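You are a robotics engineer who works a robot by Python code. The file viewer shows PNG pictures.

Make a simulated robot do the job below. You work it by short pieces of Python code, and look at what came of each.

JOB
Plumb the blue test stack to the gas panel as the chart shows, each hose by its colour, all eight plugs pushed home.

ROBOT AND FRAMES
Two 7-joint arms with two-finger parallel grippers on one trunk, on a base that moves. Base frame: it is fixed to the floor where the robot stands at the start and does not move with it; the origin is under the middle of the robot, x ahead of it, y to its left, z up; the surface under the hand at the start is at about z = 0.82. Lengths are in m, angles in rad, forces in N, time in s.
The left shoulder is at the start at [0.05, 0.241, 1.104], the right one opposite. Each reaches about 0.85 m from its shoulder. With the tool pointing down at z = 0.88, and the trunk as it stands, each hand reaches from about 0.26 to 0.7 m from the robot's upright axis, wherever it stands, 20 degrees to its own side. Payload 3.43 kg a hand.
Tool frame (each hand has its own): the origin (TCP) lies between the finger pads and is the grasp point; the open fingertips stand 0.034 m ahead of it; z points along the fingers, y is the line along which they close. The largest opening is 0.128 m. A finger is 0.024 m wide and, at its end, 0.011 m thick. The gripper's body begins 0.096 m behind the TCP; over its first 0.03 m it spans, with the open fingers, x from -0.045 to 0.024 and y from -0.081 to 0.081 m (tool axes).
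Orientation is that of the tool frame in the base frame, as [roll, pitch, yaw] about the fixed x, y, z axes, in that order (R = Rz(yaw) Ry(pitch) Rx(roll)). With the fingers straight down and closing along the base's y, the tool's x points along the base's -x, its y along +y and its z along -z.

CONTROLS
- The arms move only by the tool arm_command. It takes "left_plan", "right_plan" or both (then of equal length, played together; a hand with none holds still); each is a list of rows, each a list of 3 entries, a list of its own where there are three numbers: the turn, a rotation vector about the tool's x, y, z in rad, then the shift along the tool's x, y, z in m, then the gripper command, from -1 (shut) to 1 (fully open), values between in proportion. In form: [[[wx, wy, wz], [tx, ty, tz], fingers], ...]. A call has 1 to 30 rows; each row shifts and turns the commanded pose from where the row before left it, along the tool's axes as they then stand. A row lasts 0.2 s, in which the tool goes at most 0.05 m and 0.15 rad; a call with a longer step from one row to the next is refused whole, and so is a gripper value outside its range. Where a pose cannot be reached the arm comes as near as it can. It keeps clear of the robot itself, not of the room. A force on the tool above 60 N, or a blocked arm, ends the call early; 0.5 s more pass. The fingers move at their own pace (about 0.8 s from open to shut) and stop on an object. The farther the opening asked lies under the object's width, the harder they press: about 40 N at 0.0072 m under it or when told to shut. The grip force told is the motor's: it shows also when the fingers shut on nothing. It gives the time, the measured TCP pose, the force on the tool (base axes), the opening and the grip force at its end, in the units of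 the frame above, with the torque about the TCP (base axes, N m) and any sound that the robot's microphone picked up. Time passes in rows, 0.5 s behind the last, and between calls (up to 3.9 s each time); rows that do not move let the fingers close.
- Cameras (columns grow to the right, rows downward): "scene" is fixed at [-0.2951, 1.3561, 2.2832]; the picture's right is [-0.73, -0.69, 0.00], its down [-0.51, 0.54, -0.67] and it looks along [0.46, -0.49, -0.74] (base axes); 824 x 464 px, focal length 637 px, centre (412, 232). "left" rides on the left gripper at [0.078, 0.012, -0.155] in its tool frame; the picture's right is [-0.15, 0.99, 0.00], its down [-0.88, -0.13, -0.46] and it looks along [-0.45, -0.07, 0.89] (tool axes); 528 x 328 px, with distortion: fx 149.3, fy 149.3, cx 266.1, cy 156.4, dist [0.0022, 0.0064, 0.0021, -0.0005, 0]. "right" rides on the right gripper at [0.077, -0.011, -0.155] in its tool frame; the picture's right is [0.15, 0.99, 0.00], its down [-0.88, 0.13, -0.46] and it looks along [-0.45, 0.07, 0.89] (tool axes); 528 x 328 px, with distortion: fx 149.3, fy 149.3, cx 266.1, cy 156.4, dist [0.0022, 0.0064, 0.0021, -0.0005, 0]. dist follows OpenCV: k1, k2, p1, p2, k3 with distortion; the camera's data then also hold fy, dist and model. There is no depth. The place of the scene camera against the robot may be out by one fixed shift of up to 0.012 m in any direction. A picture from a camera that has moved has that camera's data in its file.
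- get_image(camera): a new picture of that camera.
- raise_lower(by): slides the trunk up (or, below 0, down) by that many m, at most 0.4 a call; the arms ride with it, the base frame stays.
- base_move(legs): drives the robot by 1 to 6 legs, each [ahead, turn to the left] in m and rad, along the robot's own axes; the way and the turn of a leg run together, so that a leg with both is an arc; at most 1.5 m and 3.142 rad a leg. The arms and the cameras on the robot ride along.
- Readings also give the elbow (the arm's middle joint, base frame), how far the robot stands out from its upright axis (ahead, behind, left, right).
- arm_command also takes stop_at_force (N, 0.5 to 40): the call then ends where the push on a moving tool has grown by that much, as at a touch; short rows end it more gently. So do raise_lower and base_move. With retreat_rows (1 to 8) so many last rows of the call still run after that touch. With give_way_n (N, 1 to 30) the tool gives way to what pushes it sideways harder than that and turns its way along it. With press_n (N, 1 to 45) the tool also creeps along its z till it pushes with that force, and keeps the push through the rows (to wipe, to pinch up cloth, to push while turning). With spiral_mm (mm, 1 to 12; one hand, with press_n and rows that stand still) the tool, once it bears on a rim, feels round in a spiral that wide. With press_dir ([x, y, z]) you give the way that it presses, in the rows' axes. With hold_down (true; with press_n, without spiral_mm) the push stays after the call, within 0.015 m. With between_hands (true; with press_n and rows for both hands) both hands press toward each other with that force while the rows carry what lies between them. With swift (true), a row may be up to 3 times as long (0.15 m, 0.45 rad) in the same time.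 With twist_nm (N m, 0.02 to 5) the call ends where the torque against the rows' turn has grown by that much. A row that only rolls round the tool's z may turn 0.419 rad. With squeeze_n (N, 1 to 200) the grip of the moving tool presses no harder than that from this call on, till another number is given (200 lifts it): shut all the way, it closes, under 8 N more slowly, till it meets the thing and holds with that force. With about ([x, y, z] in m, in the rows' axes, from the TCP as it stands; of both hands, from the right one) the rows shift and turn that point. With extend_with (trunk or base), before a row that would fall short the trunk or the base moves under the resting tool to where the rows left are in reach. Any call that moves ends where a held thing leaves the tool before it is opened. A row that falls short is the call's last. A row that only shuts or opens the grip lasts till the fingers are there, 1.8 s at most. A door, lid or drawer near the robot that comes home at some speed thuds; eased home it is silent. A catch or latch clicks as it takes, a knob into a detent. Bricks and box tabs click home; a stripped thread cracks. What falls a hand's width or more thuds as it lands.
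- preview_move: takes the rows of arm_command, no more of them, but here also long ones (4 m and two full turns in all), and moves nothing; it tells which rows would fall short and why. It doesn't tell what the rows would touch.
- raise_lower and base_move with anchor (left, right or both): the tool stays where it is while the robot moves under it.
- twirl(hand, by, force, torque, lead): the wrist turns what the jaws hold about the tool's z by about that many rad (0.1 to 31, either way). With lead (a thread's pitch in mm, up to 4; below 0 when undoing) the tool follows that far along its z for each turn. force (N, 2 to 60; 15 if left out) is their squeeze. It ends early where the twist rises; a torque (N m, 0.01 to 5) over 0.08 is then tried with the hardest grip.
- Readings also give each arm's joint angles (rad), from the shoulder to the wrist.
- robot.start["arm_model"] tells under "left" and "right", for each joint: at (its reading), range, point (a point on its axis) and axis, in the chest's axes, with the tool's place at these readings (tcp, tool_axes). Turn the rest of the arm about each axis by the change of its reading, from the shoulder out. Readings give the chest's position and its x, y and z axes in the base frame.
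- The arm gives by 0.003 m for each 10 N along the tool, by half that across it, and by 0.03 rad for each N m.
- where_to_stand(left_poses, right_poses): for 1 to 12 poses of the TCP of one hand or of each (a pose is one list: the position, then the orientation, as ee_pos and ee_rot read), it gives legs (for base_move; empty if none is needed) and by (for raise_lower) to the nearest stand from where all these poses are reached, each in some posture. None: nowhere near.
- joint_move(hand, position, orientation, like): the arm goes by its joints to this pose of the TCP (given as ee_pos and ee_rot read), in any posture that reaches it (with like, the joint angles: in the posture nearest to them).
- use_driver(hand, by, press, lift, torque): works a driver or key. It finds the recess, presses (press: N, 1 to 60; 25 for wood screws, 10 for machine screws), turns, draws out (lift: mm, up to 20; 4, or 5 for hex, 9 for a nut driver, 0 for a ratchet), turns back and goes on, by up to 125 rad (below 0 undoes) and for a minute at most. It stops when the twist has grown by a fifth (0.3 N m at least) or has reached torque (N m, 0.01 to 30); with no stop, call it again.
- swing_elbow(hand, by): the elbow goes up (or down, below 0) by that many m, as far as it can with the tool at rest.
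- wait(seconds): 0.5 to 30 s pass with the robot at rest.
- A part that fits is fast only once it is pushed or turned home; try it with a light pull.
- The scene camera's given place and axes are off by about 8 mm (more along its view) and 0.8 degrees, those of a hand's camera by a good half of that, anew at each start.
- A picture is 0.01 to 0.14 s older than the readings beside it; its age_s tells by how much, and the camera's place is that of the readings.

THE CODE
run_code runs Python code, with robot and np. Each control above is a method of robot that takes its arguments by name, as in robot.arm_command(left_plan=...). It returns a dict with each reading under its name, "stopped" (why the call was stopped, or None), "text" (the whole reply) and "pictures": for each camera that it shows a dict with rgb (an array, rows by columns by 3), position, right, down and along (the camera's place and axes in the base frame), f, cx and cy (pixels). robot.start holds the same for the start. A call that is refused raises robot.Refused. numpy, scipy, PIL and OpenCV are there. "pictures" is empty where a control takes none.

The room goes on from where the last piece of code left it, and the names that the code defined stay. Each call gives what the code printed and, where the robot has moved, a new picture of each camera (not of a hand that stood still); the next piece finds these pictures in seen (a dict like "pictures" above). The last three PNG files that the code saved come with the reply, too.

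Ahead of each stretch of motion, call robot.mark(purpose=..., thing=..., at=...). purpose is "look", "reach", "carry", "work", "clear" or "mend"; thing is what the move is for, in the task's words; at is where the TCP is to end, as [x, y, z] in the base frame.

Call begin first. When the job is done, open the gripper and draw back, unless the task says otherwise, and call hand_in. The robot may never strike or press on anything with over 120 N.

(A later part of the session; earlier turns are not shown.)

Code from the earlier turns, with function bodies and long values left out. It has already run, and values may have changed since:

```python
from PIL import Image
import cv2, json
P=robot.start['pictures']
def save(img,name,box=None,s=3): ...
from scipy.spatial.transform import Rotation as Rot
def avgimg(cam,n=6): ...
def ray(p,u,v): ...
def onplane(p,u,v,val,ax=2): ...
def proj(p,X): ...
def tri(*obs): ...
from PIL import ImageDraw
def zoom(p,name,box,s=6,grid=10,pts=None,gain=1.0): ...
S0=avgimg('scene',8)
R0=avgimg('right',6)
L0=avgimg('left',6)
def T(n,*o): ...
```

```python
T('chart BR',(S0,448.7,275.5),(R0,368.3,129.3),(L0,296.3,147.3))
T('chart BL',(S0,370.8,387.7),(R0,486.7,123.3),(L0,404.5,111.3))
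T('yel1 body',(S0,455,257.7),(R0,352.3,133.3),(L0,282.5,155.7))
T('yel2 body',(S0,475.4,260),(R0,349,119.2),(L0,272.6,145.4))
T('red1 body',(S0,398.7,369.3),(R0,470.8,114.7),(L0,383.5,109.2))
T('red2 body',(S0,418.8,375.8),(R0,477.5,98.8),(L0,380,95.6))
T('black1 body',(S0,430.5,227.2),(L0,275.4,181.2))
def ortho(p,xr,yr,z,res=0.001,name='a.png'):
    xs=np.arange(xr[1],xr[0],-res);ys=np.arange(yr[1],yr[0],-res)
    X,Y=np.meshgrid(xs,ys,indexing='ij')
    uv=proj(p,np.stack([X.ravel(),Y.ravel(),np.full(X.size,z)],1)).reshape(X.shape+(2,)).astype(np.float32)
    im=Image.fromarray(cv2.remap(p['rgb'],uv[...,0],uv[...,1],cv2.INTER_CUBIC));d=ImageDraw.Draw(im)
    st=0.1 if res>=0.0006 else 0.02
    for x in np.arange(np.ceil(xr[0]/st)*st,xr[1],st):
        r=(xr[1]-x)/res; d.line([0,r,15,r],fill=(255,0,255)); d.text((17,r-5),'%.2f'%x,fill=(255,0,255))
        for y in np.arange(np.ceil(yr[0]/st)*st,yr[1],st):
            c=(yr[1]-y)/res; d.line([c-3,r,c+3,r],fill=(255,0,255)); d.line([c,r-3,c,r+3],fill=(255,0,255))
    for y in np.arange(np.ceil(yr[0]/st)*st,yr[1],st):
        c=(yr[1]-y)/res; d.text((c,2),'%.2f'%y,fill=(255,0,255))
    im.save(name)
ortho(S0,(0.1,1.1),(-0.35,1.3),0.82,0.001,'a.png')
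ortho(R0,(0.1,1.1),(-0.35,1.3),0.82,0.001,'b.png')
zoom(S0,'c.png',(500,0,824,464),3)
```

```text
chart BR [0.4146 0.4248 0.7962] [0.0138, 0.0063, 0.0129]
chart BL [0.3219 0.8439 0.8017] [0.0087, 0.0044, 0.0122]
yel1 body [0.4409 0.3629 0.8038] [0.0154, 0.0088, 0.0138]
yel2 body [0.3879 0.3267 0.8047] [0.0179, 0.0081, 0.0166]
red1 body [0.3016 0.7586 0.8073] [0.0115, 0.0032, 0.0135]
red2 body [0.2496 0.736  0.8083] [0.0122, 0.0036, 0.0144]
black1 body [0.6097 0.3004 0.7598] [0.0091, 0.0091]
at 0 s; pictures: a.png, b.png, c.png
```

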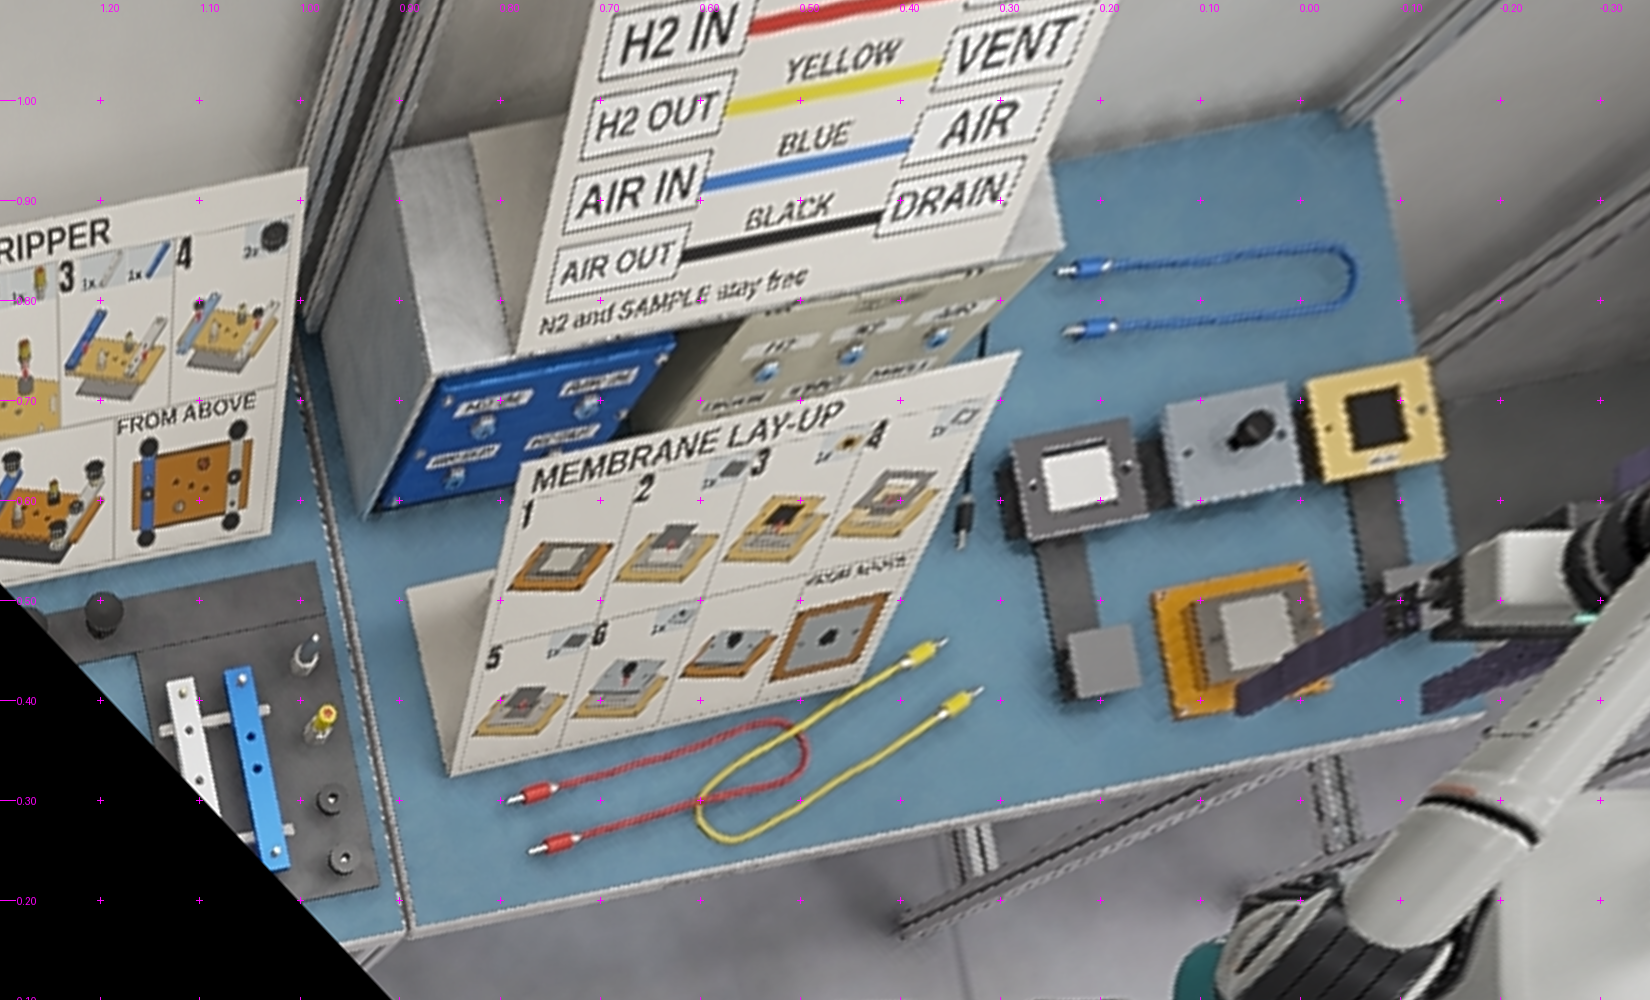

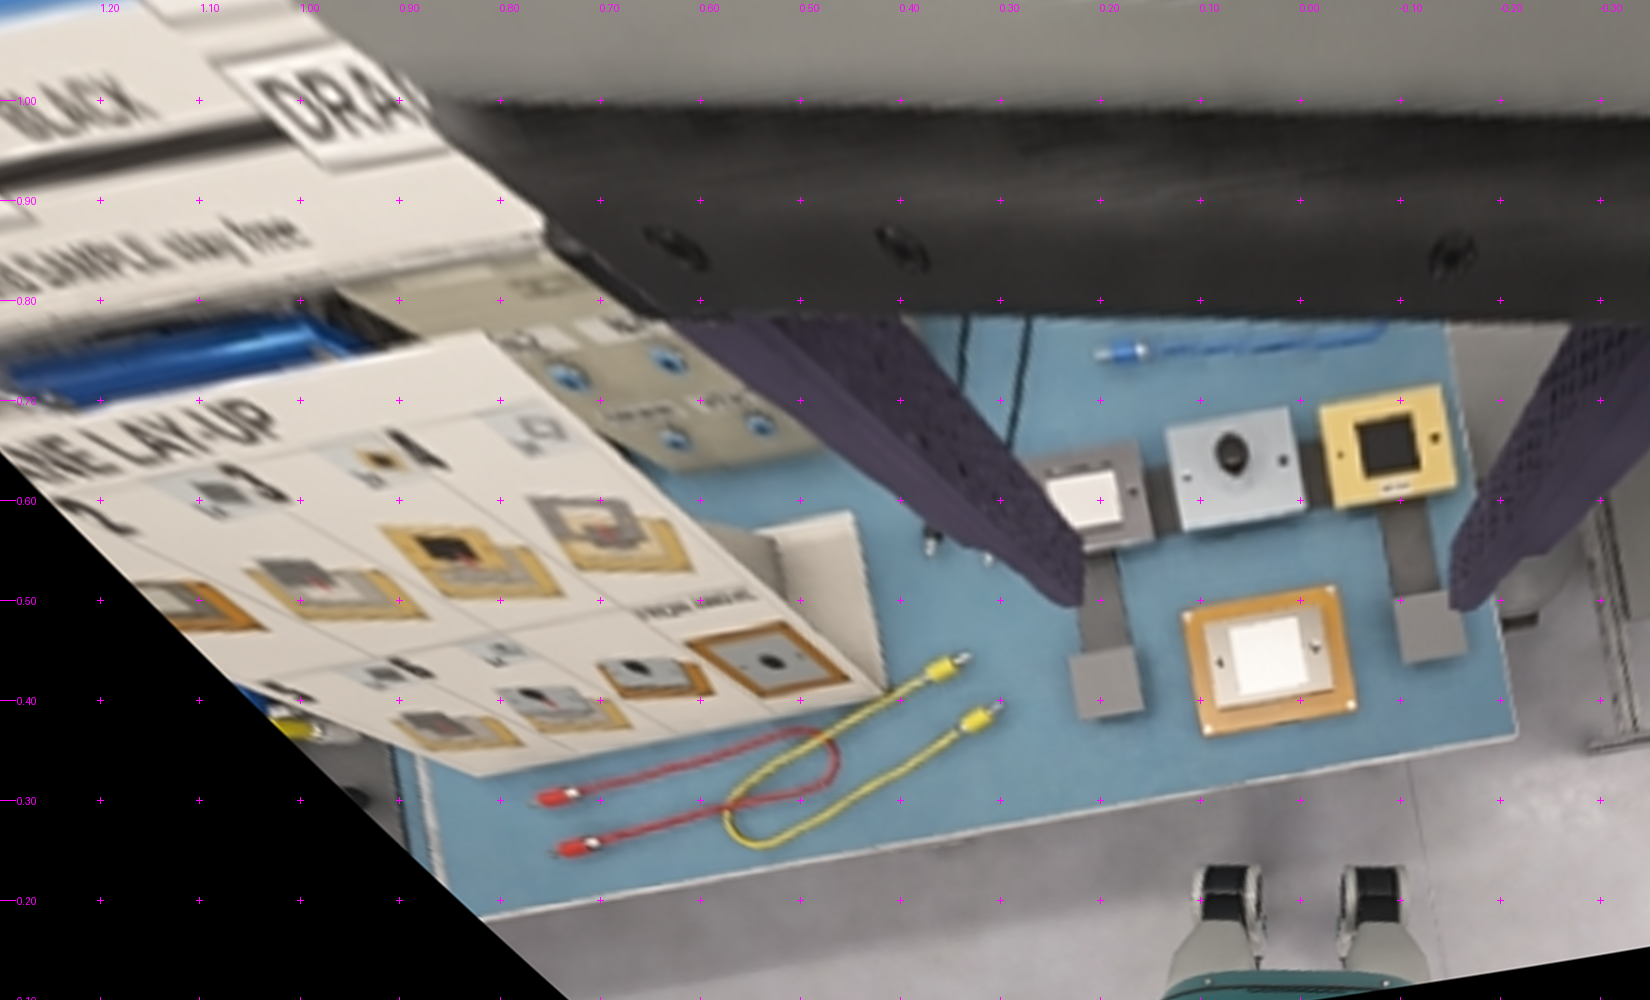

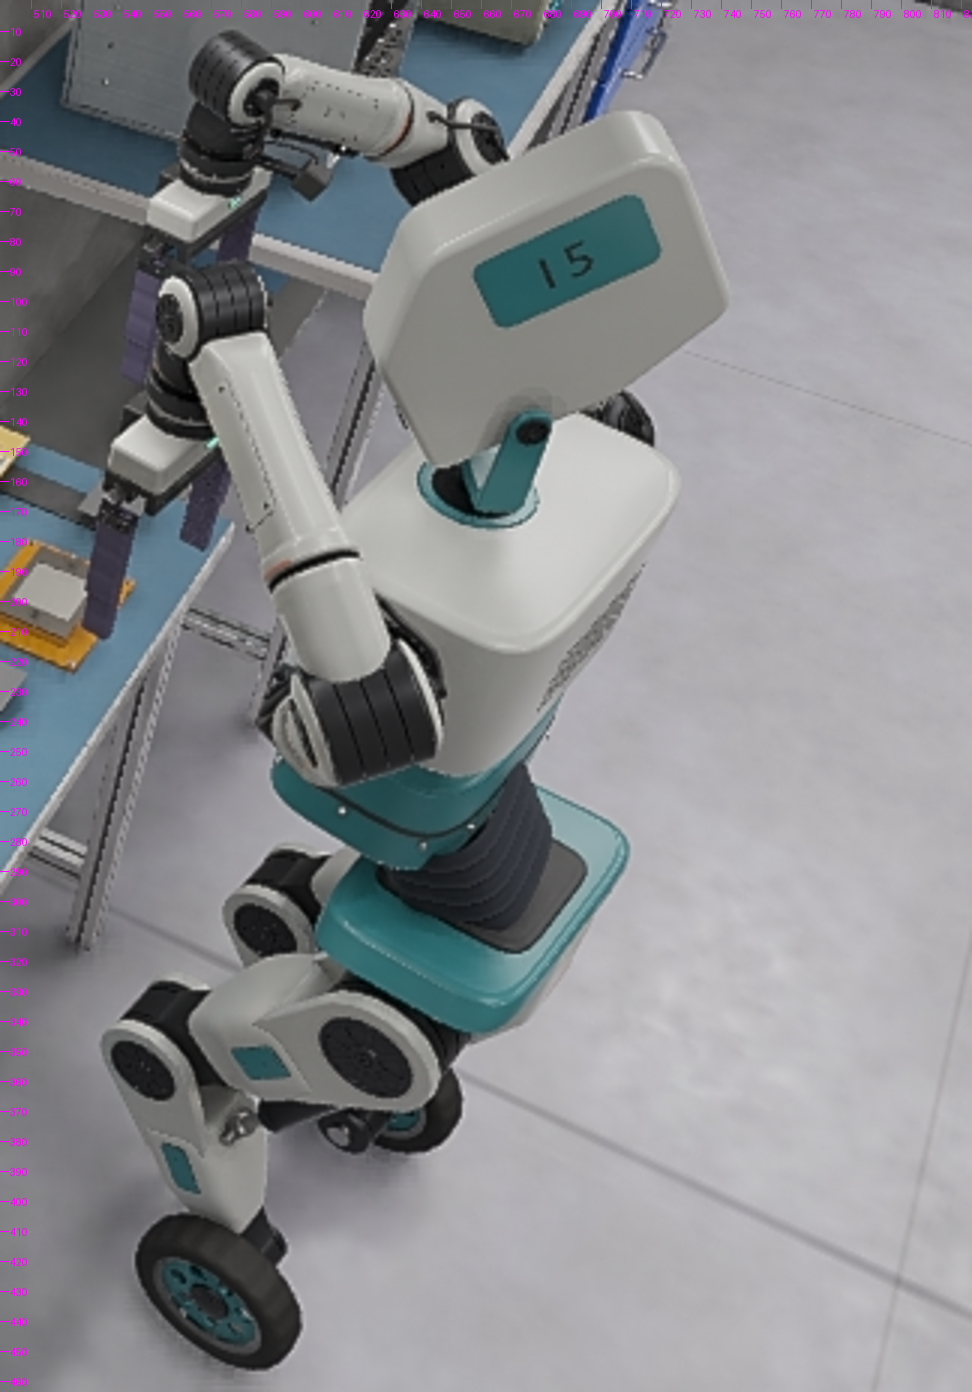

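```python
zoom(S0,'a.png',(415,110,600,250),8)
zoom(R0,'b.png',(195,85,345,205),10)
zoom(S0,'c.png',(195,80,405,300),6)
```

```text
at 0 s; pictures: a.png, b.png, c.png
```

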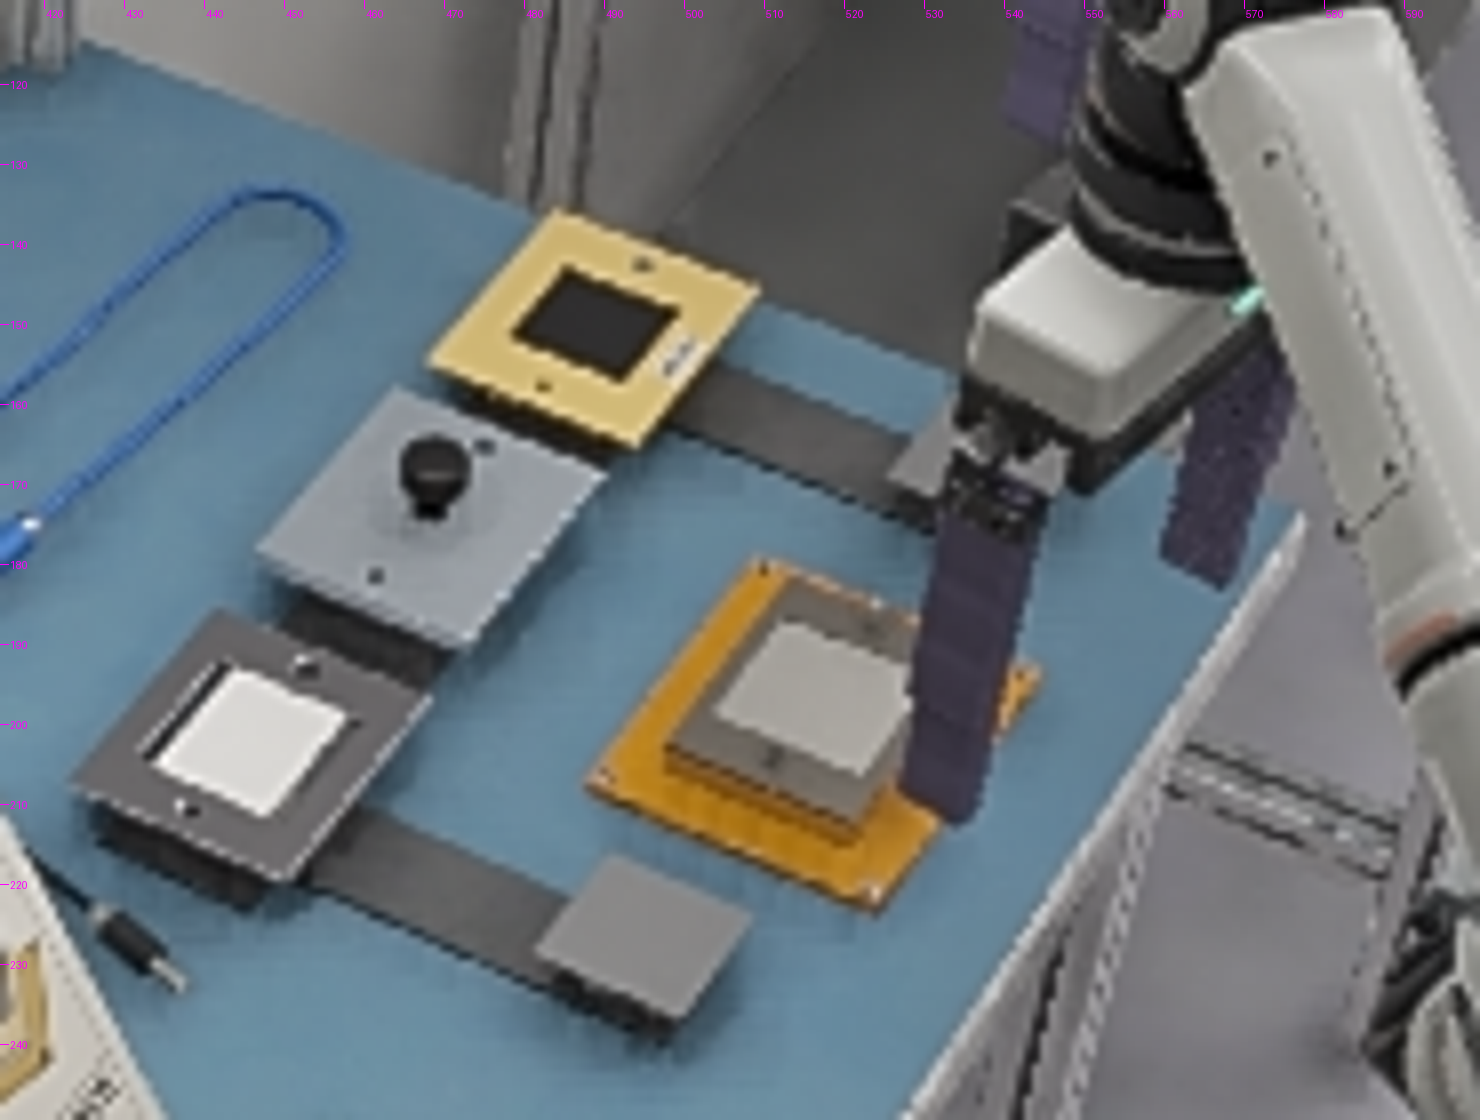

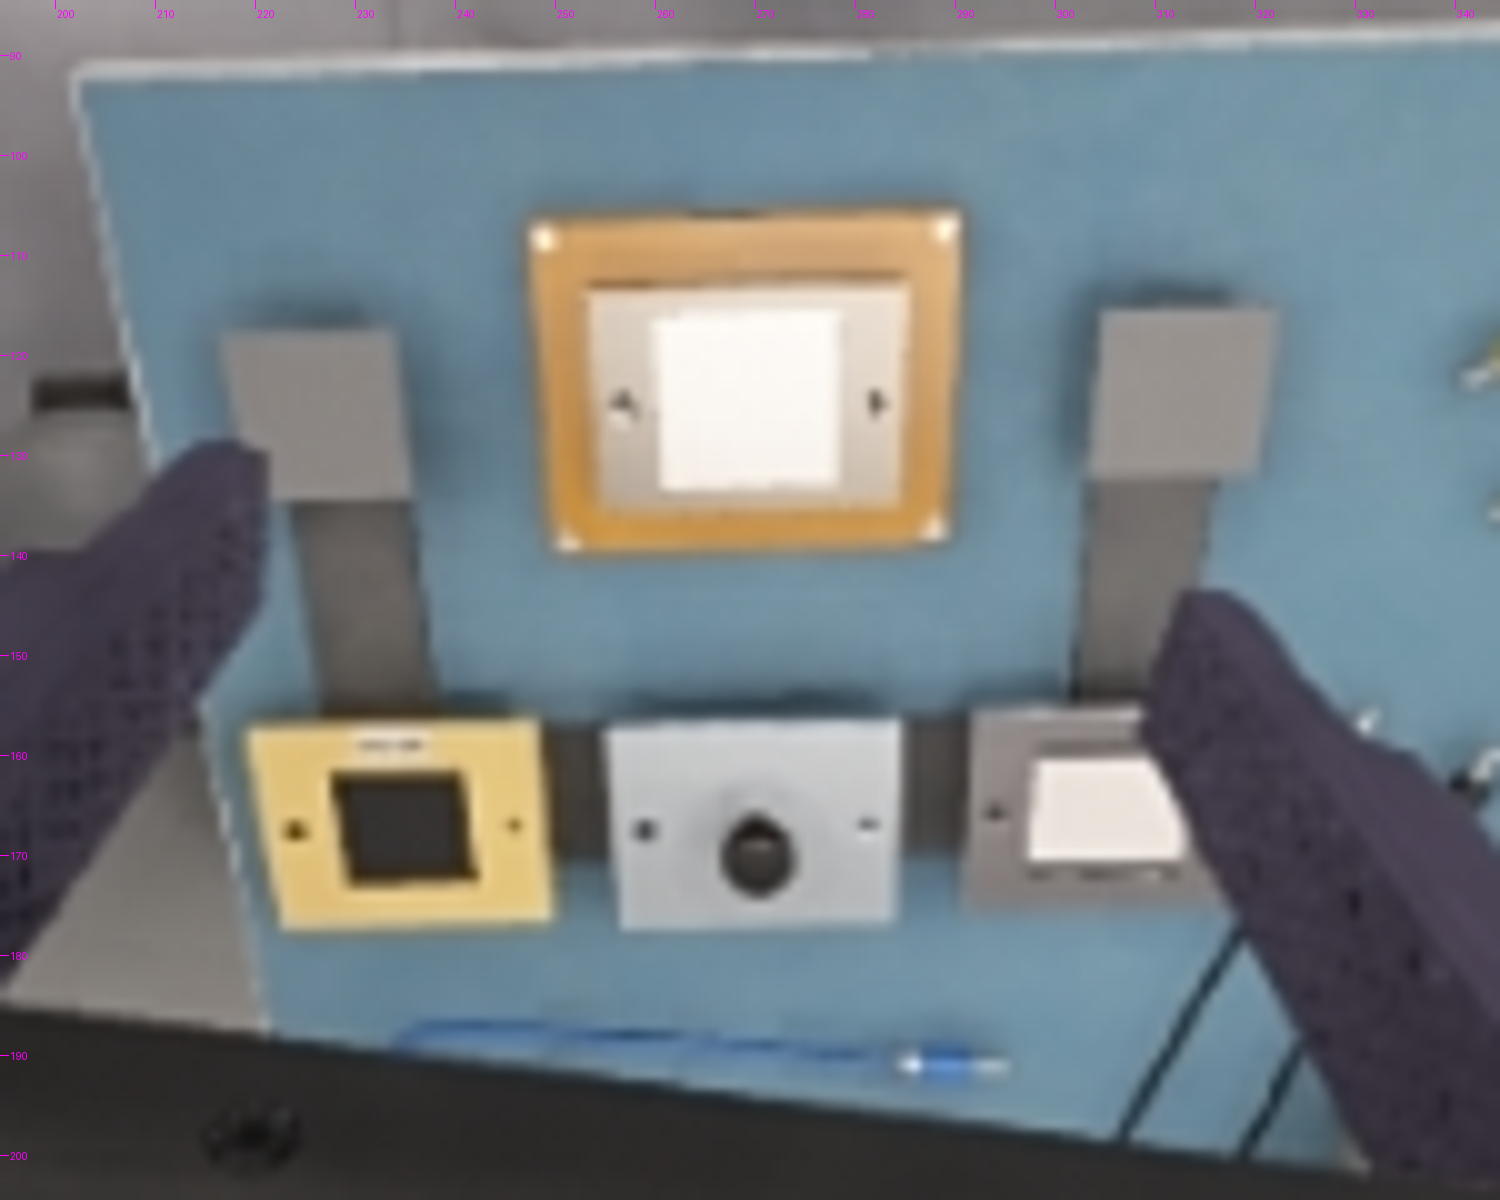

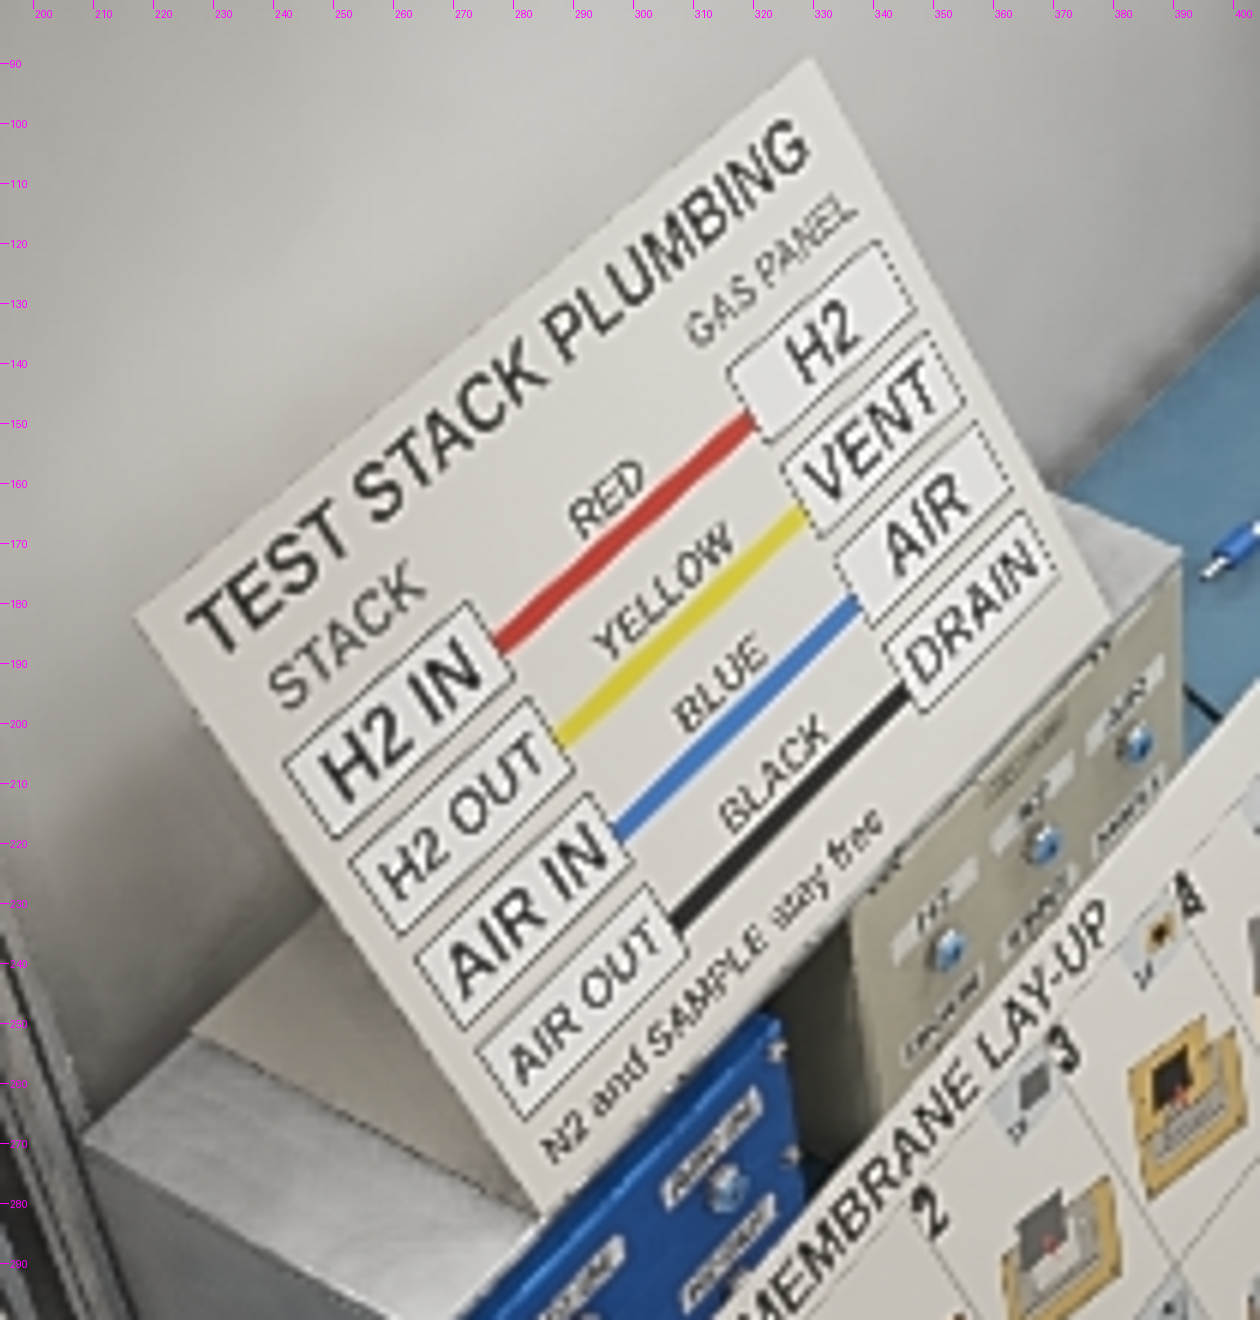

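```python
from scipy.optimize import least_squares
def corr(p,d):
    q=dict(p); M=np.stack([p['right'],p['down'],p['along']],1)
    U,_,Vt=np.linalg.svd(M); M=U@Vt
    M=M@Rot.from_rotvec(d[3:6]).as_matrix()
    q['position']=np.array(p['position'])+d[:3]; q['right'],q['down'],q['along']=M.T; return q
def px(box,s,x,y): return (box[0]+x/s-.5,box[1]+y/s-.5)
sa=lambda x,y:px((415,110),8,x,y); rb=lambda x,y:px((195,85),10,x,y); sc=lambda x,y:px((195,80),6,x,y)
sb=lambda x,y:px((360,235),8,x,y); ra=lambda x,y:px((330,80),8,x,y); lc=lambda x,y:px((255,80),8,x,y)
s1=lambda x,y:px((255,225),10,x,y); s2=lambda x,y:px((325,160),10,x,y); r3=lambda x,y:px((300,140),7,x,y)
par=dict(a=0.18,zt=0.81,ue=0.32,wr=-0.27,cu=0.485,cwr=0.345,cwl=0.77,ctu=0.64,ctz=1.06,fu=0.67,us=0.745,zu=0.925,zl=0.865,wH2=0.468,dw=0.08,
 uf=0.755,zh=0.99,whl=0.81,whr=0.26,ub=0.93,pu=0.76,ptu=0.93,ptz=1.25,pwl=0.74,pwr=0.32,uss=0.73,ws1=0.72,ws2=0.61,zsu=0.925,zsl=0.865,ufs=0.755)
obs=[ # (point spec, {cam:pix})
 (('ue','wr','zt'),dict(S=sa(1302,515),R=rb(72,65))),
 (('cu','cwr','zt'),dict(S=sb(714,328),R=ra(310,397),L=lc(333,541))),
 (('cu','cwl','zt'),dict(S=sb(90,1226),R=ra(1257,350),L=lc(1200,254))),
 (('ctu','cwr','ctz'),dict(S=s2(803,328),R=r3(783,488))),
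 (('ctu','cwl','ctz'),dict(S=s1(566,774))),
 (('fu','cwr','zt'),dict(R=r3(405,215))),
 (('fu','cwl','zt'),dict(S=(310,354.7))),
 (('us','wH2','zu'),dict(S=s2(285,785),R=r3(708,425))),
 (('us','wH2-dw','zu'),dict(S=s2(443,609),R=r3(560,425))),
 (('us','wH2-2*dw','zu'),dict(S=s2(598,442))),
 (('us','wH2','zl'),dict(R=r3(608,336))),
 (('us','wH2-dw','zl'),dict(R=r3(478,338))),
 (('uf','whl','zt'),dict(S=s1(255,1250))),
 (('uf','whl','zh'),dict(S=s1(115,785))),
 (('uf','whr','zh'),dict(S=s2(668,118))),
 (('ub','whl','zh'),dict(S=sc(82,1140))),
 (('pu','pwl','zh'),dict(S=sc(543,1222))),
 (('pu','pwr','zh'),dict(S=sc(1113,613),R=r3(627,578))),
 (('ptu','pwl','ptz'),dict(S=sc(132,615))),
 (('ptu','pwr','ptz'),dict(S=sc(812,57))),
 (('uss','ws1','zu'),dict(S=s1(388,787))),(('uss','ws2','zu'),dict(S=s1(617,537))),(('uss','ws1','zl'),dict(S=s1(425,955))),
]
free={'y1':dict(S=sb(763,187),R=ra(184,432),L=lc(225,610)),'y2':dict(S=sb(927,204),R=ra(156,318),L=lc(145,528)),
'r1':dict(S=sb(314,1080),R=ra(1131,281),L=lc(1032,237)),'r2':dict(S=sb(475,1130),R=ra(1185,154),L=lc(1003,130)),
'k1':dict(S=sa(132,945),L=lc(167,815)),'b2':dict(S=s2(903,183),R=rb(945,1063))}
for k in free:
    par[k+'u']=0.5;par[k+'w']=0.3; obs.append(((k+'u',k+'w','zt+0.008'),free[k]))
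gen=[dict(S=sa(555,208),R=rb(280,930)),dict(S=sa(762,288),R=rb(245,727)),dict(S=sa(637,448),R=rb(540,717)),dict(S=sa(427,360),R=rb(553,920)),
dict(S=sa(397,385),R=rb(620,931)),dict(S=sa(610,475),R=rb(605,722)),dict(S=sa(467,640),R=rb(902,717)),dict(S=sa(255,547),R=rb(895,921)),
dict(S=sa(610,853),R=rb(1088,478)),dict(S=sa(752,915),R=rb(1100,310)),dict(S=sa(677,1018),R=rb(1280,308)),dict(S=sa(535,952),R=rb(1258,472)),
dict(S=sa(872,890),R=rb(945,228)),dict(S=sa(605,777),R=rb(933,528)),dict(S=sa(765,570),R=rb(568,542)),dict(S=sa(1020,677),R=rb(543,238)),
dict(S=sb(565,305),R=ra(500,493),L=lc(487,603)),dict(S=sb(245,683),R=ra(998,499),L=lc(938,490)),dict(S=sb(97,945),R=ra(1228,460),L=lc(1160,393)),dict(S=sb(82,418),L=lc(1112,713),R=r3(1283,230))]
C0=dict(S=S0,R=R0,L=L0)
g0=[tri(*[(C0[c],*uv) for c,uv in g.items()])[0] for g in gen]
keys=list(par)
def B(a): return np.array([[np.cos(a),-np.sin(a),0],[np.sin(a),np.cos(a),0],[0,0,1]])
def res(x,verbose=False):
    pv=dict(zip(keys,x)); n=len(keys); d=x[n:n+18].reshape(3,6); G=x[n+18:].reshape(-1,3)
    C={c:corr(C0[c],d[i]) for i,c in enumerate('SRL')}; r=[]
    for spec,o in obs:
        X=B(pv['a'])@np.array([eval(s,{},pv) for s in spec])
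        for c,uv in o.items():
            e=proj(C[c],X)[0]-uv; r+=list(e/0.5)
            if verbose and np.abs(e).max()>0.8: print(spec,c,e)
    for X,o in zip(G,gen):
        for c,uv in o.items():
            e=proj(C[c],X)[0]-uv; r+=list(e/0.5)
            if verbose and np.abs(e).max()>0.8: print(X,c,e)
    r+=list(d[0,:3]/0.009)+list(d[0,3:]/0.01)+list(d[1,:3]/0.003)+list(d[1,3:]/0.006)+list(d[2,:3]/0.003)+list(d[2,3:]/0.006)
    r+=[(pv['zt']-0.82)/0.01]+[(pv[k]-par[k])/1.0 for k in keys]
    return np.array(r)
x0=np.r_[[par[k] for k in keys],np.zeros(18),np.ravel(g0)]
sol=least_squares(res,x0,loss='soft_l1'); res(sol.x,True)
pv=dict(zip(keys,sol.x)); print({k:round(float(v),4) for k,v in pv.items()}); dcam=sol.x[len(keys):len(keys)+18].reshape(3,6); print(dcam)
```

```text
('cu', 'cwl', 'zt') S [-1.8994 -0.0135]
('ctu', 'cwl', 'ctz') S [-0.779 -0.905]
('fu', 'cwr', 'zt') R [-0.0376 -1.2644]
('uf', 'whl', 'zt') S [0.1602 6.3291]
('uf', 'whr', 'zh') S [-1.4369 -0.9337]
('pu', 'pwr', 'zh') R [-0.4831  2.6528]
('ptu', 'pwr', 'ptz') S [-0.4077 -1.1652]
('k1u', 'k1w', 'zt+0.008') L [0.8463 0.1894]
{'a': 0.206, 'zt': 0.8159, 'ue': 0.3102, 'wr': -0.2921, 'cu': 0.4703, 'cwr': 0.3269, 'cwl': 0.7502, 'ctu': 0.6231, 'ctz': 1.0765, 'fu': 0.6557, 'us': 0.7236, 'zu': 0.9403, 'zl': 0.8647, 'wH2': 0.441, 'dw': 0.0802, 'uf': 0.719, 'zh': 1.0542, 'whl': 0.7947, 'whr': 0.2544, 'ub': 0.9023, 'pu': 0.7166, 'ptu': 0.865, 'ptz': 1.3116, 'pwl': 0.728, 'pwr': 0.3112, 'uss': 0.7261, 'ws1': 0.706, 'ws2': 0.61, 'zsu': 0.925, 'zsl': 0.865, 'ufs': 0.755, 'y1u': 0.4857, 'y1w': 0.2635, 'y2u': 0.4289, 'y2w': 0.2386, 'r1u': 0.4312, 'r1w': 0.6695, 'r2u': 0.3776, 'r2w': 0.6583, 'k1u': 0.6062, 'k1w': 0.1939, 'b2u': 0.7643, 'b2w': 0.0264}
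[[ 0.0085  0.0032 -0.0044  0.0002  0.0223 -0.0079]
 [-0.0036 -0.0022  0.0045  0.0008  0.006  -0.0155]
 [ 0.0019  0.0017 -0.0021  0.001   0.0062  0.0008]]
at 0 s; pictures: none, as the robot has not moved
```

```python
for i,(s,o) in enumerate(obs):
    if s==('pu','pwr','zh'): obs[i]=(s,dict(S=o['S']))
sol=least_squares(res,x0,loss='soft_l1'); res(sol.x,True)
pv=dict(zip(keys,sol.x)); print({k:round(float(v),4) for k,v in pv.items()}); dcam=sol.x[len(keys):len(keys)+18].reshape(3,6); print(dcam)
Sc,Rc,Lc=[corr(C0[c],dcam[i]) for i,c in enumerate('SRL')]
def W(u,w,z): return B(pv['a'])@np.array([u,w,z])
def Bn(X): return B(pv['a']).T@np.array(X)
def onU(p,u,v,val,ax=0):
    o,d=ray(p,u,v); o=Bn(o);d=Bn(d); return o+d*(val-o[ax])/d[ax]
for n,uv in [('blue TL',s1(185,795)),('blue TR',s1(700,255)),('blue BL',s1(275,1190)),('panel TL',s2(115,735))]:
    print(n,[onU(Sc,*uv,u) for u in (0.72,0.735,0.75)])
for n,uv in [('panel base L',r3(640,300)),('panel base',r3(420,300)),('gusset',r3(543,197)),('foot',r3(405,215))]:
    print(n,onU(Rc,*uv,pv['zt'],2))
zoom(R0,'a.png',(380,190,528,328),8)
zoom(L0,'b.png',(380,170,528,328),8)
```

```text
('cu', 'cwl', 'zt') S [-1.4956 -0.0007]
('fu', 'cwr', 'zt') R [-0.1525 -1.0231]
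('uf', 'whl', 'zh') S [ 2.3055 -0.0712]
('ptu', 'pwl', 'ptz') S [0.2254 0.8637]
('ptu', 'pwr', 'ptz') S [-0.3169 -1.5957]
{'a': 0.2076, 'zt': 0.8154, 'ue': 0.3104, 'wr': -0.2935, 'cu': 0.4724, 'cwr': 0.3253, 'cwl': 0.7482, 'ctu': 0.6245, 'ctz': 1.0771, 'fu': 0.6592, 'us': 0.7252, 'zu': 0.9411, 'zl': 0.8655, 'wH2': 0.4388, 'dw': 0.0802, 'uf': 0.7354, 'zh': 1.0241, 'whl': 0.7773, 'whr': 0.2233, 'ub': 0.9282, 'pu': 0.738, 'ptu': 0.8887, 'ptz': 1.2886, 'pwl': 0.7089, 'pwr': 0.2787, 'uss': 0.7288, 'ws1': 0.7039, 'ws2': 0.6077, 'zsu': 0.925, 'zsl': 0.865, 'ufs': 0.755, 'y1u': 0.4874, 'y1w': 0.2618, 'y2u': 0.4305, 'y2w': 0.2371, 'r1u': 0.4338, 'r1w': 0.6682, 'r2u': 0.3801, 'r2w': 0.657, 'k1u': 0.6081, 'k1w': 0.1912, 'b2u': 0.7664, 'b2w': 0.0231}
[[ 0.0042  0.0024 -0.0048  0.0021  0.0201 -0.0047]
 [-0.004  -0.0021  0.0047 -0.0013  0.0044 -0.0153]
 [ 0.0026  0.0017 -0.002   0.0001  0.0053  0.001 ]]
blue TL [array([0.72  , 0.7771, 1.0307]), array([0.735 , 0.7644, 1.0049]), array([0.75  , 0.7518, 0.9791])]
blue TR [array([0.72  , 0.5703, 1.0236]), array([0.735 , 0.5533, 0.9976]), array([0.75  , 0.5364, 0.9716])]
blue BL [array([0.72  , 0.7791, 0.8597]), array([0.735 , 0.7664, 0.8303]), array([0.75  , 0.7538, 0.801 ])]
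panel TL [array([0.72  , 0.5172, 1.0392]), array([0.735 , 0.4992, 1.0136]), array([0.75  , 0.4811, 0.9879])]
panel base L [0.7383 0.4981 0.8154]
panel base [0.7331 0.3528 0.8154]
gusset [0.6544 0.4109 0.8154]
foot [0.6647 0.3272 0.8154]
at 0 s; pictures: a.png, b.png
```

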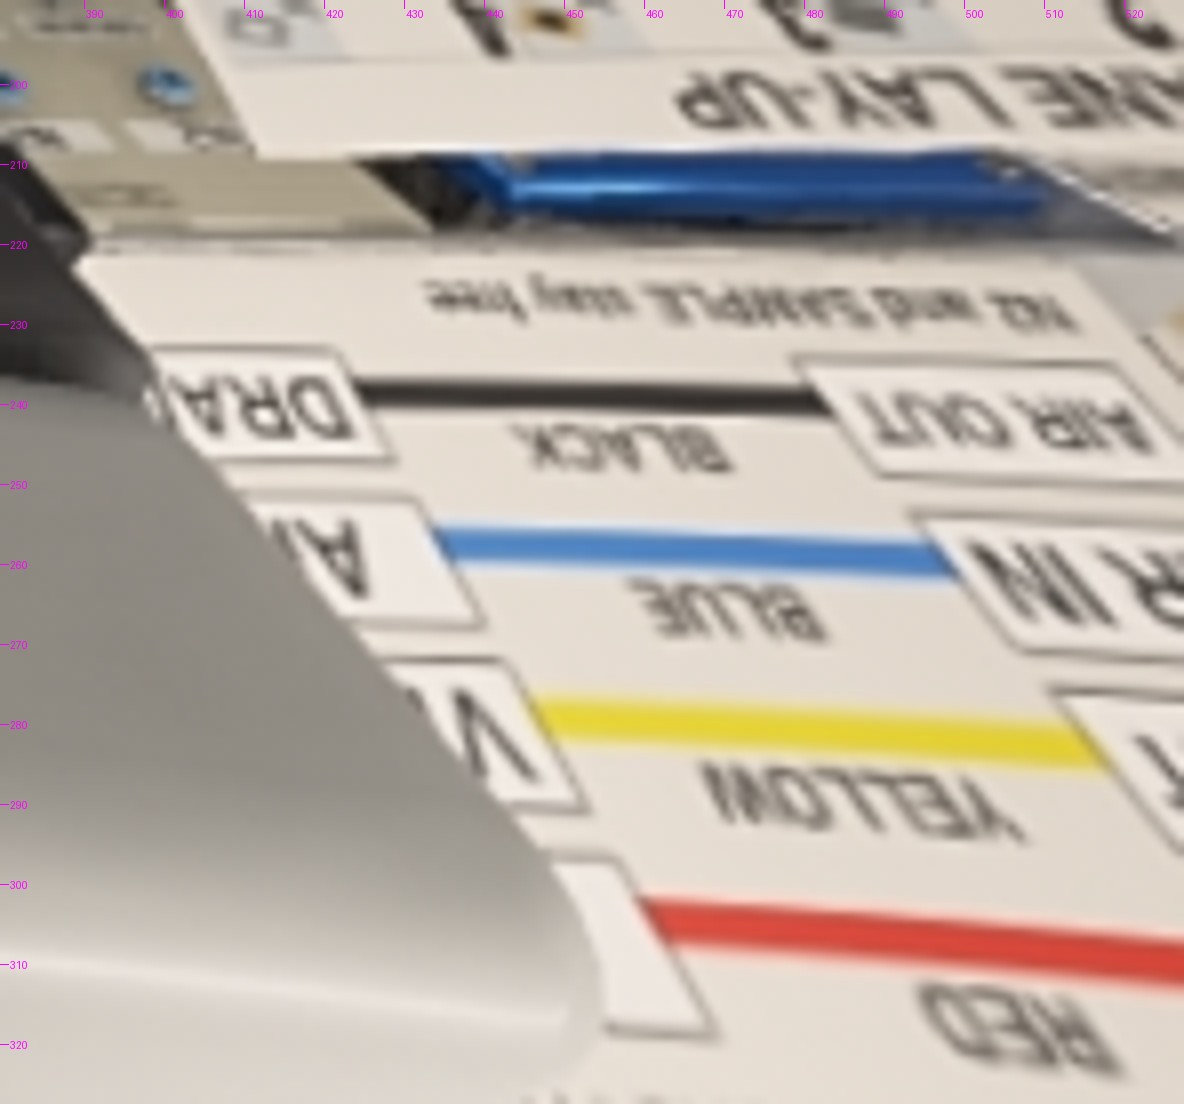

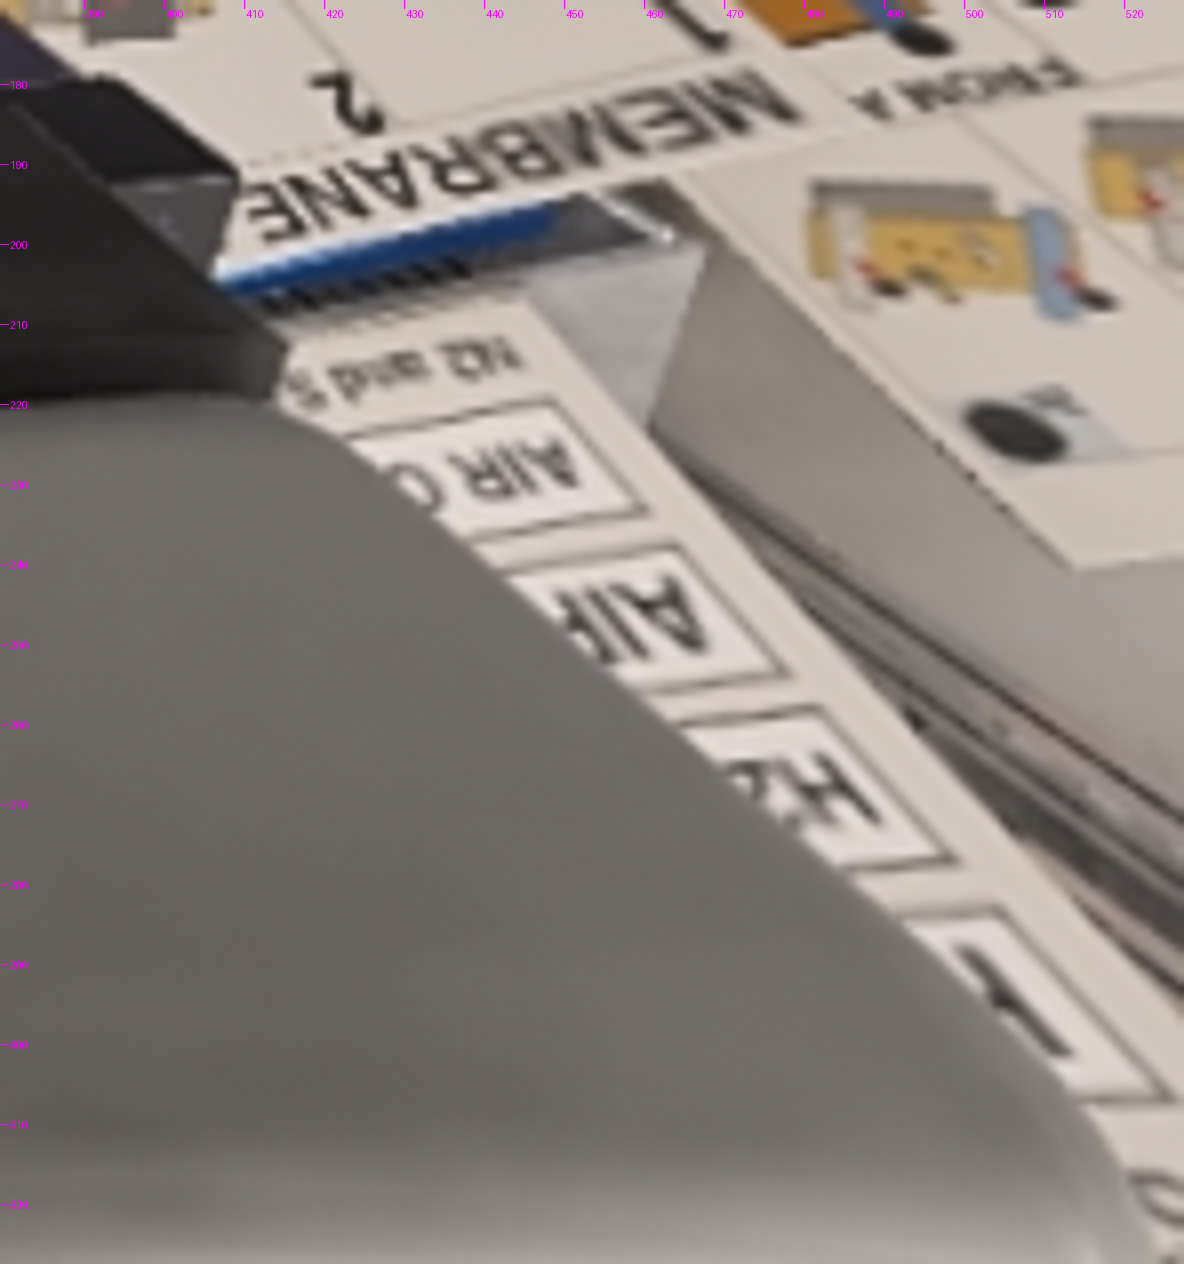

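```python
st=robot.start
def pose(r,h): return np.array(r[h+'_ee_pos']),Rot.from_euler('xyz',r[h+'_ee_rot']).as_matrix()
def boxedges(lo,hi):
    c=np.array([[x,y,z] for x in (lo[0],hi[0]) for y in (lo[1],hi[1]) for z in (lo[2],hi[2])])
    return [(c[i],c[j]) for i in range(8) for j in range(i) if np.sum(c[i]!=c[j])==1]
def overlay(p,name,box,s,segs,gain=1):
    zoom(p,name,box,s,gain=gain); im=Image.open(name); d=ImageDraw.Draw(im)
    for a,b,col in segs:
        uv=proj(p,np.linspace(a,b,8)); d.line([((u-box[0]+.5)*s,(v-box[1]+.5)*s) for u,v in uv],fill=col)
    im.save(name)
segs=[]
for h,sg in (('left',1),('right',-1)):
    p,Rm=pose(st,h)
    for lo,hi,col in [((-.045,-.081,-.126),(.024,.081,-.096),(255,0,0)),((-.012,.064,-.096),(.012,.075,.034),(0,255,0)),((-.012,-.075,-.096),(.012,-.064,.034),(0,255,0))]:
        segs+=[(p+Rm@a,p+Rm@b,col) for a,b in boxedges(lo,hi)]
    c=C0[h[0].upper()]; Mc=np.stack([c['right'],c['down'],c['along']],1)
    segs+=[(c['position']+Mc@a,c['position']+Mc@b,(255,255,0)) for a,b in boxedges((-.021,-.021,-.023),(.021,.021,0))]
    segs+=[(p,p+Rm@[0,0,-.236],(0,255,255))]
overlay(Sc,'a.png',(520,0,680,220),7,segs,gain=1.5)
zoom(S0,'b.png',(520,0,680,220),7,gain=1.8)
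zoom(L0,'c.png',(0,0,528,328),3,gain=1.4)
```

```text
at 0 s; pictures: a.png, b.png, c.png
```

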